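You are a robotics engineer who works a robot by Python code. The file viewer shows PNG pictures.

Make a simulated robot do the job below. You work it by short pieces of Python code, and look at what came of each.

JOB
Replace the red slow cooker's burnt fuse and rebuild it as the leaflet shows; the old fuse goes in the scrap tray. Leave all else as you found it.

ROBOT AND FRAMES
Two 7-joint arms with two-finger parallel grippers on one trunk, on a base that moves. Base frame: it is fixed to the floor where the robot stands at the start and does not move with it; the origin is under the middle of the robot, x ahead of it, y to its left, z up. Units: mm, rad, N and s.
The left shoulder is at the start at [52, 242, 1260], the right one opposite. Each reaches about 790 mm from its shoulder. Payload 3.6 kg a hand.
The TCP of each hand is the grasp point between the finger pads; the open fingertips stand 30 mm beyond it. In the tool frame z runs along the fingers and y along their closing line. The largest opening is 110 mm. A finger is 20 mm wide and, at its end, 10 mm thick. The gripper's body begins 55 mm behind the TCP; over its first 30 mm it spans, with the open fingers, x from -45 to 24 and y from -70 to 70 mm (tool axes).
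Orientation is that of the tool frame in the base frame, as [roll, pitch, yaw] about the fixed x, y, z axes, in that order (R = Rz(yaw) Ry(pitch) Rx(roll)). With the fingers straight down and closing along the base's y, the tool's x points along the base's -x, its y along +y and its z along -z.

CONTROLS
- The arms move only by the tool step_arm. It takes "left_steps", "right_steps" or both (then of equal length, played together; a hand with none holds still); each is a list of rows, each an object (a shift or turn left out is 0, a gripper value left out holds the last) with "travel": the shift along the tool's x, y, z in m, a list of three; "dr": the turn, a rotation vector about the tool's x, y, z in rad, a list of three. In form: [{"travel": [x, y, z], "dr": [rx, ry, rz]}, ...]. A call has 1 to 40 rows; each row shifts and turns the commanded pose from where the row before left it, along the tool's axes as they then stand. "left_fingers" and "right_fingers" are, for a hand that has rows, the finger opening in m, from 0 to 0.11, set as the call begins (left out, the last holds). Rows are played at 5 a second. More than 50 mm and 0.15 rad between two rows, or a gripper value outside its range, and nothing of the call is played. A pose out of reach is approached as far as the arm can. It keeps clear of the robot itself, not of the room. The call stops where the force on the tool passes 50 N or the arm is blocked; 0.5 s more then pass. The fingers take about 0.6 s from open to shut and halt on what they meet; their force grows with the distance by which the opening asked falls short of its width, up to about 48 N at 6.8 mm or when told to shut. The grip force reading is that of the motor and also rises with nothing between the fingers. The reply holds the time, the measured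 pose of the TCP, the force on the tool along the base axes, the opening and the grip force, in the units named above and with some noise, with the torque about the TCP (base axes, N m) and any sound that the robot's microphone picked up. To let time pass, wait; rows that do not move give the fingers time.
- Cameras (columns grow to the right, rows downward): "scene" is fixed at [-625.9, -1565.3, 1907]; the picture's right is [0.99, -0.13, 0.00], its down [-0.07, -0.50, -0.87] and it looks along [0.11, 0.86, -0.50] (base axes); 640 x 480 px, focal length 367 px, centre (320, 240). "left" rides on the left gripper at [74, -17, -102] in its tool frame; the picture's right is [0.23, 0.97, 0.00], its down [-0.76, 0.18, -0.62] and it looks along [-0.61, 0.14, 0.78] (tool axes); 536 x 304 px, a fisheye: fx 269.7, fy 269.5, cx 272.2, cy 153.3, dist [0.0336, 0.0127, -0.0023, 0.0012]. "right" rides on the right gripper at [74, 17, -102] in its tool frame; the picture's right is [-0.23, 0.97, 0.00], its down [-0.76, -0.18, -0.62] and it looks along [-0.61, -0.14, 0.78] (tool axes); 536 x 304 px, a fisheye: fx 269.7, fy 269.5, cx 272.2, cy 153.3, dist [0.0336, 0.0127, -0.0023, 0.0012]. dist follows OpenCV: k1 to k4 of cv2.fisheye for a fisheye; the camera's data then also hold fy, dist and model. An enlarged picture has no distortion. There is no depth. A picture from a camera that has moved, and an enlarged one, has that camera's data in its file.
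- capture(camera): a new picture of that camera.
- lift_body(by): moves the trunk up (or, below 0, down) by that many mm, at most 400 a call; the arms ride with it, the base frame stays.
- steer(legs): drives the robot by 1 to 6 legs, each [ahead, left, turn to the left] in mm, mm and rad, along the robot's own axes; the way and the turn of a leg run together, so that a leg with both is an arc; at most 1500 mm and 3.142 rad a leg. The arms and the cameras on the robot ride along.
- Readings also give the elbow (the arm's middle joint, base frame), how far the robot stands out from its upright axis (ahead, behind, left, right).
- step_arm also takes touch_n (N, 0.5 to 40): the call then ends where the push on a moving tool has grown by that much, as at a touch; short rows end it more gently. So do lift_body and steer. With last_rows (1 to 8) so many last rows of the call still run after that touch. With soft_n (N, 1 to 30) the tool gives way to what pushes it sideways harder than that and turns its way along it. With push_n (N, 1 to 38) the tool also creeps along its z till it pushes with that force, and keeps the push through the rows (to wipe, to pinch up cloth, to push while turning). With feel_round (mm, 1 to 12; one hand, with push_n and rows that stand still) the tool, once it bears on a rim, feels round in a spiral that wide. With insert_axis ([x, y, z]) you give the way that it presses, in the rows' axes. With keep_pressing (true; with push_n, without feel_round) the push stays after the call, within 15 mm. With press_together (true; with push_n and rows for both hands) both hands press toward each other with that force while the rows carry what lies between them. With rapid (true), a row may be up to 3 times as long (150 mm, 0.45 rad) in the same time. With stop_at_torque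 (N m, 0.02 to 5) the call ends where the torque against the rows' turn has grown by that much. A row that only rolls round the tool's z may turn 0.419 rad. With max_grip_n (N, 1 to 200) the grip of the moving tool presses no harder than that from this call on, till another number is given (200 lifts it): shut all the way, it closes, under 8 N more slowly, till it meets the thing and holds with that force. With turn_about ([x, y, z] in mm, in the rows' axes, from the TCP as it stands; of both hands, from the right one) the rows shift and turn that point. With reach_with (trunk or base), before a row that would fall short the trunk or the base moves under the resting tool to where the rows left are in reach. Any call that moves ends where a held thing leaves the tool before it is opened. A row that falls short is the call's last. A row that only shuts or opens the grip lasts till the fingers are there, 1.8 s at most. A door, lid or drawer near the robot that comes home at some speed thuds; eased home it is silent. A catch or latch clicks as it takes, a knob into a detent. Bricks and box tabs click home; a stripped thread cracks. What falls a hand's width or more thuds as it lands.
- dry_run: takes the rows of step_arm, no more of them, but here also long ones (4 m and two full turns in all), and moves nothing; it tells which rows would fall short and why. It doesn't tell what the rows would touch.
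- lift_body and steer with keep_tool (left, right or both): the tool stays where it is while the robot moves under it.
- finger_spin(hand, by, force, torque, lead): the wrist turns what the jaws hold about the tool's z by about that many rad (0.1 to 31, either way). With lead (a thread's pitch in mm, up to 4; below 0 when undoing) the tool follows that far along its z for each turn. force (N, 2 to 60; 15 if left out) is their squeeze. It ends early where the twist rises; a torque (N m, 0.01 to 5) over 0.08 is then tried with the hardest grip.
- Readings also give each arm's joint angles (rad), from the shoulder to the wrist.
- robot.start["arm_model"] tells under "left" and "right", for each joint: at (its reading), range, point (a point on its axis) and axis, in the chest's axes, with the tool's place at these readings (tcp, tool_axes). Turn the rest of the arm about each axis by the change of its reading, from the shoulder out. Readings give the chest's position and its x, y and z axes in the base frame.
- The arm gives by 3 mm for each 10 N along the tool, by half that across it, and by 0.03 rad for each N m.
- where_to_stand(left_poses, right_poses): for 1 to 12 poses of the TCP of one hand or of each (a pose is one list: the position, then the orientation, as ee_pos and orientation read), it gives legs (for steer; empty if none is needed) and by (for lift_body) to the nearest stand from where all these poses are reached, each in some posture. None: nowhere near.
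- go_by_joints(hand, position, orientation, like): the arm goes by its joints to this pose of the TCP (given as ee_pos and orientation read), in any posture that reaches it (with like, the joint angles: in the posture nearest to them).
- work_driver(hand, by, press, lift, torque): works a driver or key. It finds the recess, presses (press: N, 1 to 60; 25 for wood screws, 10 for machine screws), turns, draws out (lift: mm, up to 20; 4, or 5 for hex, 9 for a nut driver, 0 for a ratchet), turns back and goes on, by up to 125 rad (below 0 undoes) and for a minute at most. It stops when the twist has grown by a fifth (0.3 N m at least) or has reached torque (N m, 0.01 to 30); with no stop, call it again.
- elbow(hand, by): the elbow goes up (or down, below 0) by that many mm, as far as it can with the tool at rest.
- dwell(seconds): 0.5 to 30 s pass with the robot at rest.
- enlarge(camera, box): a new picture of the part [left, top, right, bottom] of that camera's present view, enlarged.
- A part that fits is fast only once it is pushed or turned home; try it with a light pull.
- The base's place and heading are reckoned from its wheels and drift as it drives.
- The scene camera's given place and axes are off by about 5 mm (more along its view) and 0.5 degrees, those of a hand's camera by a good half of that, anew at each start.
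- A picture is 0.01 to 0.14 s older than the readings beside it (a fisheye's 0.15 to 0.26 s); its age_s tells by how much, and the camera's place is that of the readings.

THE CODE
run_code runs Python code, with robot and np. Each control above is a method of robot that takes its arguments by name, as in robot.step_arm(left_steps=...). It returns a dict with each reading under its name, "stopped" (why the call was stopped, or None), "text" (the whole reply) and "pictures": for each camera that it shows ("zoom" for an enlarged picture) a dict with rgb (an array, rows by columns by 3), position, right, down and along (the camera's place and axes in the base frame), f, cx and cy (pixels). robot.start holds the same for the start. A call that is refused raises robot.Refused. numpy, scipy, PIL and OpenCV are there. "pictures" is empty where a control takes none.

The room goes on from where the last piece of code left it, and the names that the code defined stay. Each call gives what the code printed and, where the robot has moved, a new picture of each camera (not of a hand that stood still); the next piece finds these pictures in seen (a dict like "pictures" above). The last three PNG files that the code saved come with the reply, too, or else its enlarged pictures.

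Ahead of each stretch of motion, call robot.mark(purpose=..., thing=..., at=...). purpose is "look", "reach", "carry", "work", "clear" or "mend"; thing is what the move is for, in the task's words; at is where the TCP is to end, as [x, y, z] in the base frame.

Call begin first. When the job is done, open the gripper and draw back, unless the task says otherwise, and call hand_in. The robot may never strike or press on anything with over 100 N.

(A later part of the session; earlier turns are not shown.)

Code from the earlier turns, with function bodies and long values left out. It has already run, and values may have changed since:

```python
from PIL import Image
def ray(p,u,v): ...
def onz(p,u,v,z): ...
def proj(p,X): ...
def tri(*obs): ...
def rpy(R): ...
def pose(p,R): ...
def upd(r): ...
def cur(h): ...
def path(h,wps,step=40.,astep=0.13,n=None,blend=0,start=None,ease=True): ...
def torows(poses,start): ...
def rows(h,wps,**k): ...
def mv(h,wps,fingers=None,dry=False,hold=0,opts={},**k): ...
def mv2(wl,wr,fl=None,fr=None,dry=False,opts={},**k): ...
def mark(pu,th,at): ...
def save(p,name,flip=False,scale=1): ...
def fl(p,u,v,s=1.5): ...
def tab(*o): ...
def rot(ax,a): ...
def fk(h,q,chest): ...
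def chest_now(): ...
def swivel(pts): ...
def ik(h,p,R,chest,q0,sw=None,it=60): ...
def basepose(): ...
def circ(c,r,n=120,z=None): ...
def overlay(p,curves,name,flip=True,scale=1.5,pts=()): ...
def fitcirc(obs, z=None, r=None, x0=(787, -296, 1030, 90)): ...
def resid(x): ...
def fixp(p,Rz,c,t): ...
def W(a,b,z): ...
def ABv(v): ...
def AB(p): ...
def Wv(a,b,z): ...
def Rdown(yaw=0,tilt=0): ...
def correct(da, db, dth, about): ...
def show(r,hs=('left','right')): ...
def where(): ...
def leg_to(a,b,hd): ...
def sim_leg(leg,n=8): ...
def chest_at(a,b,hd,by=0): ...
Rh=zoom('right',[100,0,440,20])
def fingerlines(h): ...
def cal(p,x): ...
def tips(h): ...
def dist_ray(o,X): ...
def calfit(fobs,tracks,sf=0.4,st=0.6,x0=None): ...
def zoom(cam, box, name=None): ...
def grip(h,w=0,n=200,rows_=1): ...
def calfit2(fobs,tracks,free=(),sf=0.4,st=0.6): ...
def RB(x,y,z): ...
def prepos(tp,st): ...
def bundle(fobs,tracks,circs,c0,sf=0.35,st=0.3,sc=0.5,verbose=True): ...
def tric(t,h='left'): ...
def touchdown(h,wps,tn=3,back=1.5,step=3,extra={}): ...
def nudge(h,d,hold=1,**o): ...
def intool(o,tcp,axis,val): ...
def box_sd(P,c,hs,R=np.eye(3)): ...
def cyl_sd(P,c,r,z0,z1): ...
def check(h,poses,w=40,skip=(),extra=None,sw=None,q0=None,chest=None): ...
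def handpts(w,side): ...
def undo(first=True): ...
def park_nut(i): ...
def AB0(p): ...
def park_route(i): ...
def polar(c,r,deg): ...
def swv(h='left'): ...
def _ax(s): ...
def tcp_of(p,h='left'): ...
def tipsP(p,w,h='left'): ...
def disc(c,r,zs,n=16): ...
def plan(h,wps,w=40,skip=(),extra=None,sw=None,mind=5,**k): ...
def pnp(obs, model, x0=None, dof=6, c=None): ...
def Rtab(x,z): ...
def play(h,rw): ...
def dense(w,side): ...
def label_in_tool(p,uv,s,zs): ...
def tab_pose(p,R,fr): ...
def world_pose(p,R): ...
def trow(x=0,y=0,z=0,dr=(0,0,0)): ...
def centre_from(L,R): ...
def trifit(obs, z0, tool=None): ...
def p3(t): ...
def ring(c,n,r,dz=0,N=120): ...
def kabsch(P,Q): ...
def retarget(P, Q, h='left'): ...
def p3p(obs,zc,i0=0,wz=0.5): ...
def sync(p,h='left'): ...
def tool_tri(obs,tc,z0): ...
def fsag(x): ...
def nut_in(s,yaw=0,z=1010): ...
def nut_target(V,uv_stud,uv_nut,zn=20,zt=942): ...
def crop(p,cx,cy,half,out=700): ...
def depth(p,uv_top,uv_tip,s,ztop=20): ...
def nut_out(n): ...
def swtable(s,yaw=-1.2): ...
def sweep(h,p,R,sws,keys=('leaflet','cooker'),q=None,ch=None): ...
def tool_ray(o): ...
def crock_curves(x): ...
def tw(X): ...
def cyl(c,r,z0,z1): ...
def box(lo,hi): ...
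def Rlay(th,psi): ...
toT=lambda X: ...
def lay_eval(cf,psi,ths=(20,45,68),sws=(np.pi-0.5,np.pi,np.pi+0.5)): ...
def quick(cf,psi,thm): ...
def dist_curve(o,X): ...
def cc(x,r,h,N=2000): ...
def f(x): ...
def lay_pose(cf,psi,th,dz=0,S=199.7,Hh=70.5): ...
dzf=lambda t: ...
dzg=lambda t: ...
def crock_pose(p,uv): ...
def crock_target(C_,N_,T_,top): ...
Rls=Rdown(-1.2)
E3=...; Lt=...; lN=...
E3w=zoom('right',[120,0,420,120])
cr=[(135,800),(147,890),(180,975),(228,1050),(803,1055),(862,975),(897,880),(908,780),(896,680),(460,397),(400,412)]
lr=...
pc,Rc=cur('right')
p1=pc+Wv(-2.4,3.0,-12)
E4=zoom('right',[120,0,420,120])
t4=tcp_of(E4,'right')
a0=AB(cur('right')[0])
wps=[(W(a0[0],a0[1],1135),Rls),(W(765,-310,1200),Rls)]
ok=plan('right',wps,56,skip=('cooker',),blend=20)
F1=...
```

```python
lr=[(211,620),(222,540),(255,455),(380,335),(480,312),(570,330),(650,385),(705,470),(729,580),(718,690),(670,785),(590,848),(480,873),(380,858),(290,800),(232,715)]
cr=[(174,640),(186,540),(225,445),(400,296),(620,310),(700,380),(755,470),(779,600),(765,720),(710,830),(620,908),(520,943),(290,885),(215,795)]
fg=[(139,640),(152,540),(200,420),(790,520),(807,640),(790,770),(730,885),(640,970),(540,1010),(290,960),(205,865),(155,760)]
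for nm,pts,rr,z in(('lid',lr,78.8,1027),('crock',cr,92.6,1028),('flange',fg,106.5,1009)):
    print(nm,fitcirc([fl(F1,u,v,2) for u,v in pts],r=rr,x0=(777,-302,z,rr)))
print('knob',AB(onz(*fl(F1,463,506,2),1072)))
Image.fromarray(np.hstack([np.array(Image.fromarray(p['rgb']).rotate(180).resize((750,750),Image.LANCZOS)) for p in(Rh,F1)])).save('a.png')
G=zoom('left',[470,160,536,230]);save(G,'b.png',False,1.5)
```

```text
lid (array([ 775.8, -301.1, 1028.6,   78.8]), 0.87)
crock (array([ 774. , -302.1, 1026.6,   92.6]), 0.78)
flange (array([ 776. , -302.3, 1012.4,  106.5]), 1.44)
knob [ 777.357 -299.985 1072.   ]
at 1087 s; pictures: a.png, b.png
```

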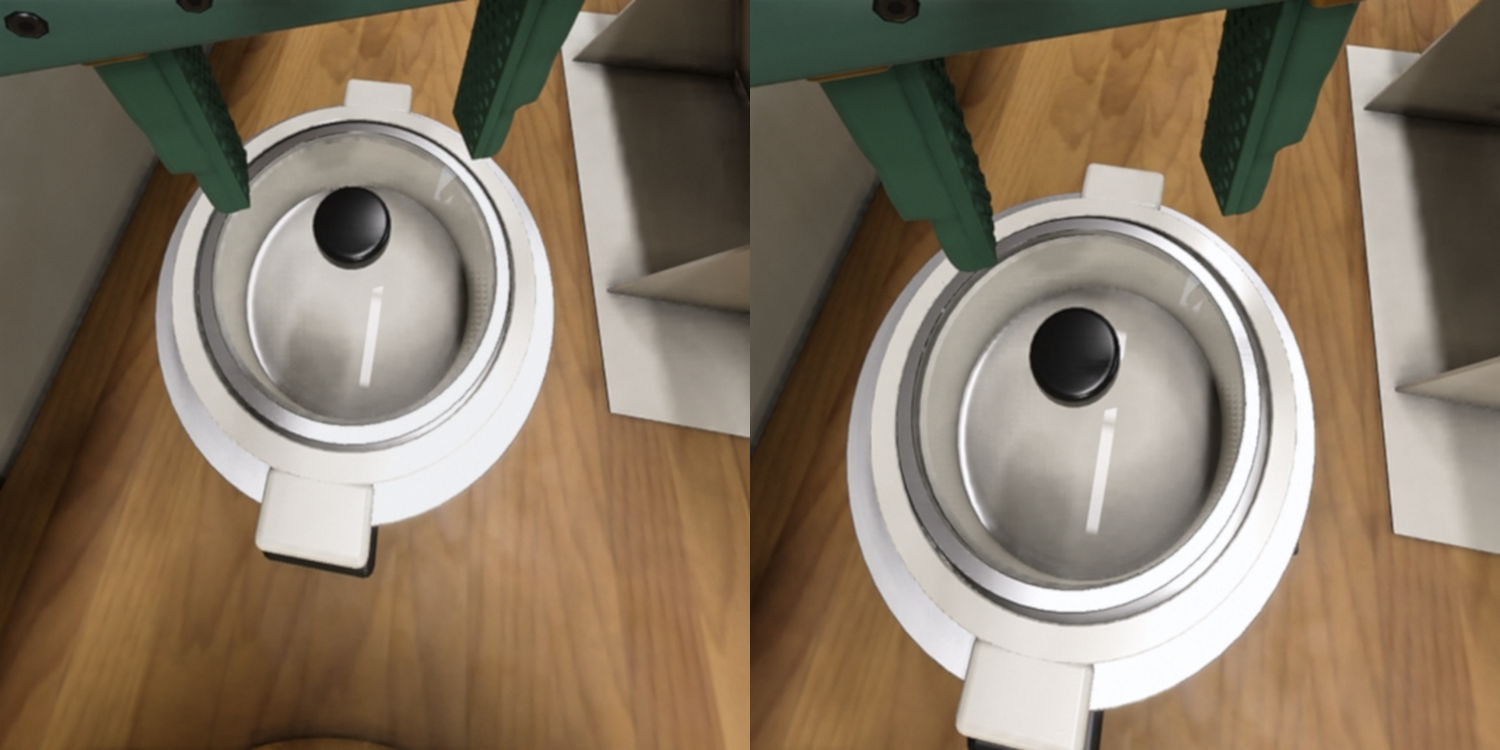

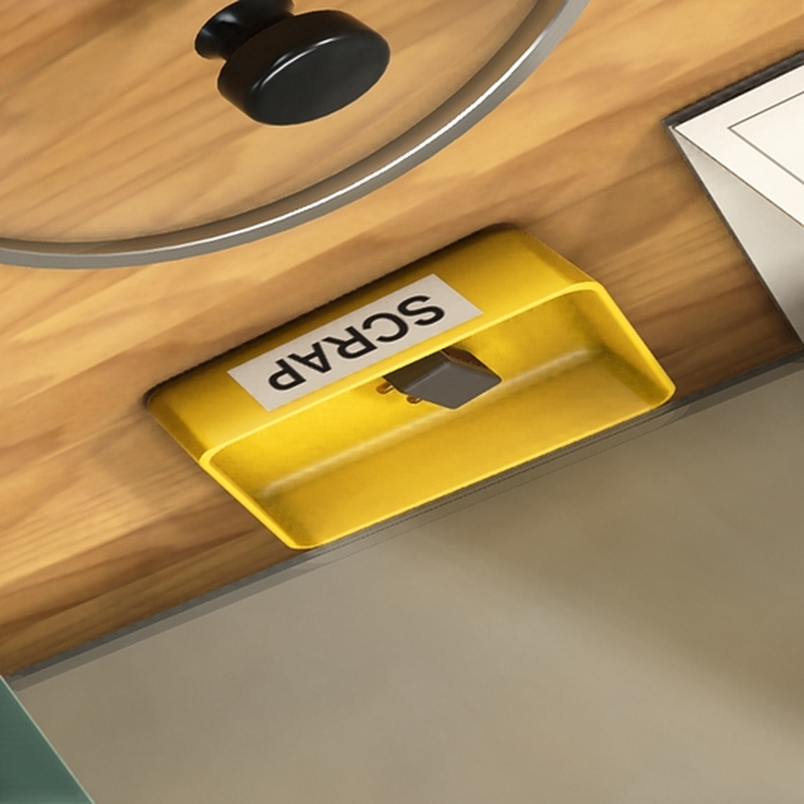

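```python
rest=RB(250,-480,1235);print(AB(rest))
wps=[(rest,Rdown(-1.7))]
ok=plan('right',wps,56,mind=25)
if ok:
    mark('clear','lid',rest)
    r=mv('right',wps,hold=1)
    show(r)
    sc=zoom('scene',[480,150,640,330]);save(sc,'s.png',False,1.4)
```

```text
[ 539.293 -679.895 1235.   ]
clear: {} of 12 sw 2.98 qend [ 3.99  1.02 -3.64  2.09 -1.74  2.03 -1.48]
12 every row is in reach
t 1091.0 stopped: None
  right abz [ 536.3 -677.1 1234. ] zax [-0.     0.003 -1.   ] yax [ 0.991 -0.132 -0.001] F [-0.1  0.3  0.4] M [-0.01  0.06 -0.02] w 55.3 gf 0.1 elb [ 341. -847. 1288.] q [ 1.47  1.82 -0.82  2.11 -2.37  2.71 -1.77]
  | right joints allow a turn about the tool's z of: [4.887, -1.396]
  | stops so far: 2, the hardest at 66 N
t 1091.0 stopped: None
  left abz [  99.8  218.2 1149.2] zax [-0.001  0.002 -1.   ] yax [ 0.917  0.398 -0.001] F [ 0.5  0.6 -0.3] M [ 0.02  0.02 -0.01] w 37.4 gf 0.1 elb [-169.  112. 1291.] q [ 1.48  2.02 -1.18  2.14  2.5  -2.13 -0.71]
  right abz [ 536.3 -677.1 1234. ] zax [-0.     0.003 -1.   ] yax [ 0.991 -0.132 -0.001] F [-0.1  0.3  0.4] M [-0.01  0.06 -0.02] w 55.3 gf 0.1 elb [ 341. -847. 1288.] q [ 1.47  1.82 -0.82  2.11 -2.37  2.71 -1.77]
  | right joints allow a turn about the tool's z of: [4.887, -1.396]
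  | stops so far: 2, the hardest at 66 N
at 1091 s; pictures: scene, right, s.png
```

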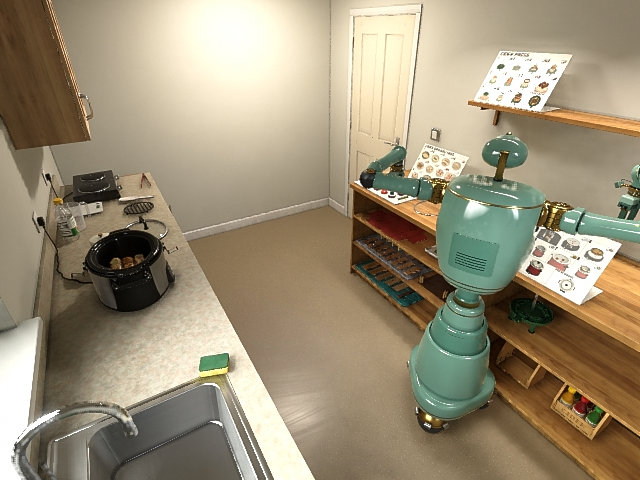

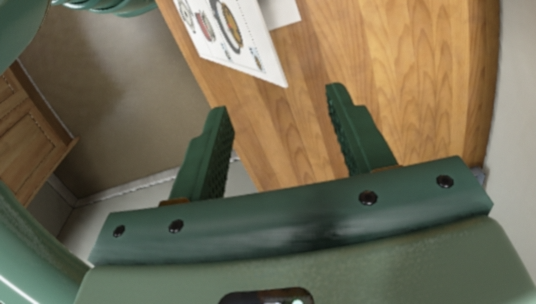

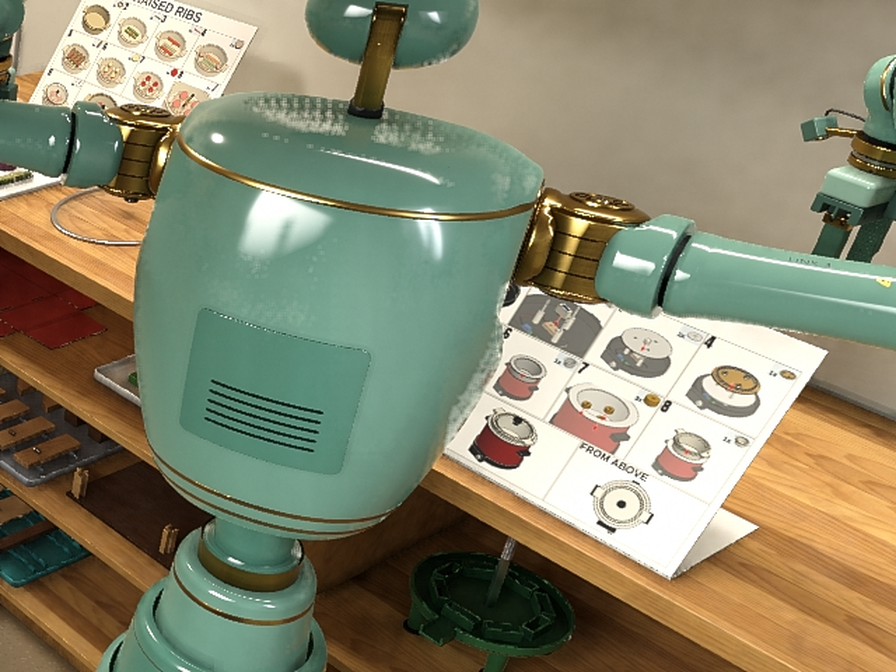

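Request:
hand_in()

```text
Handed in.
```

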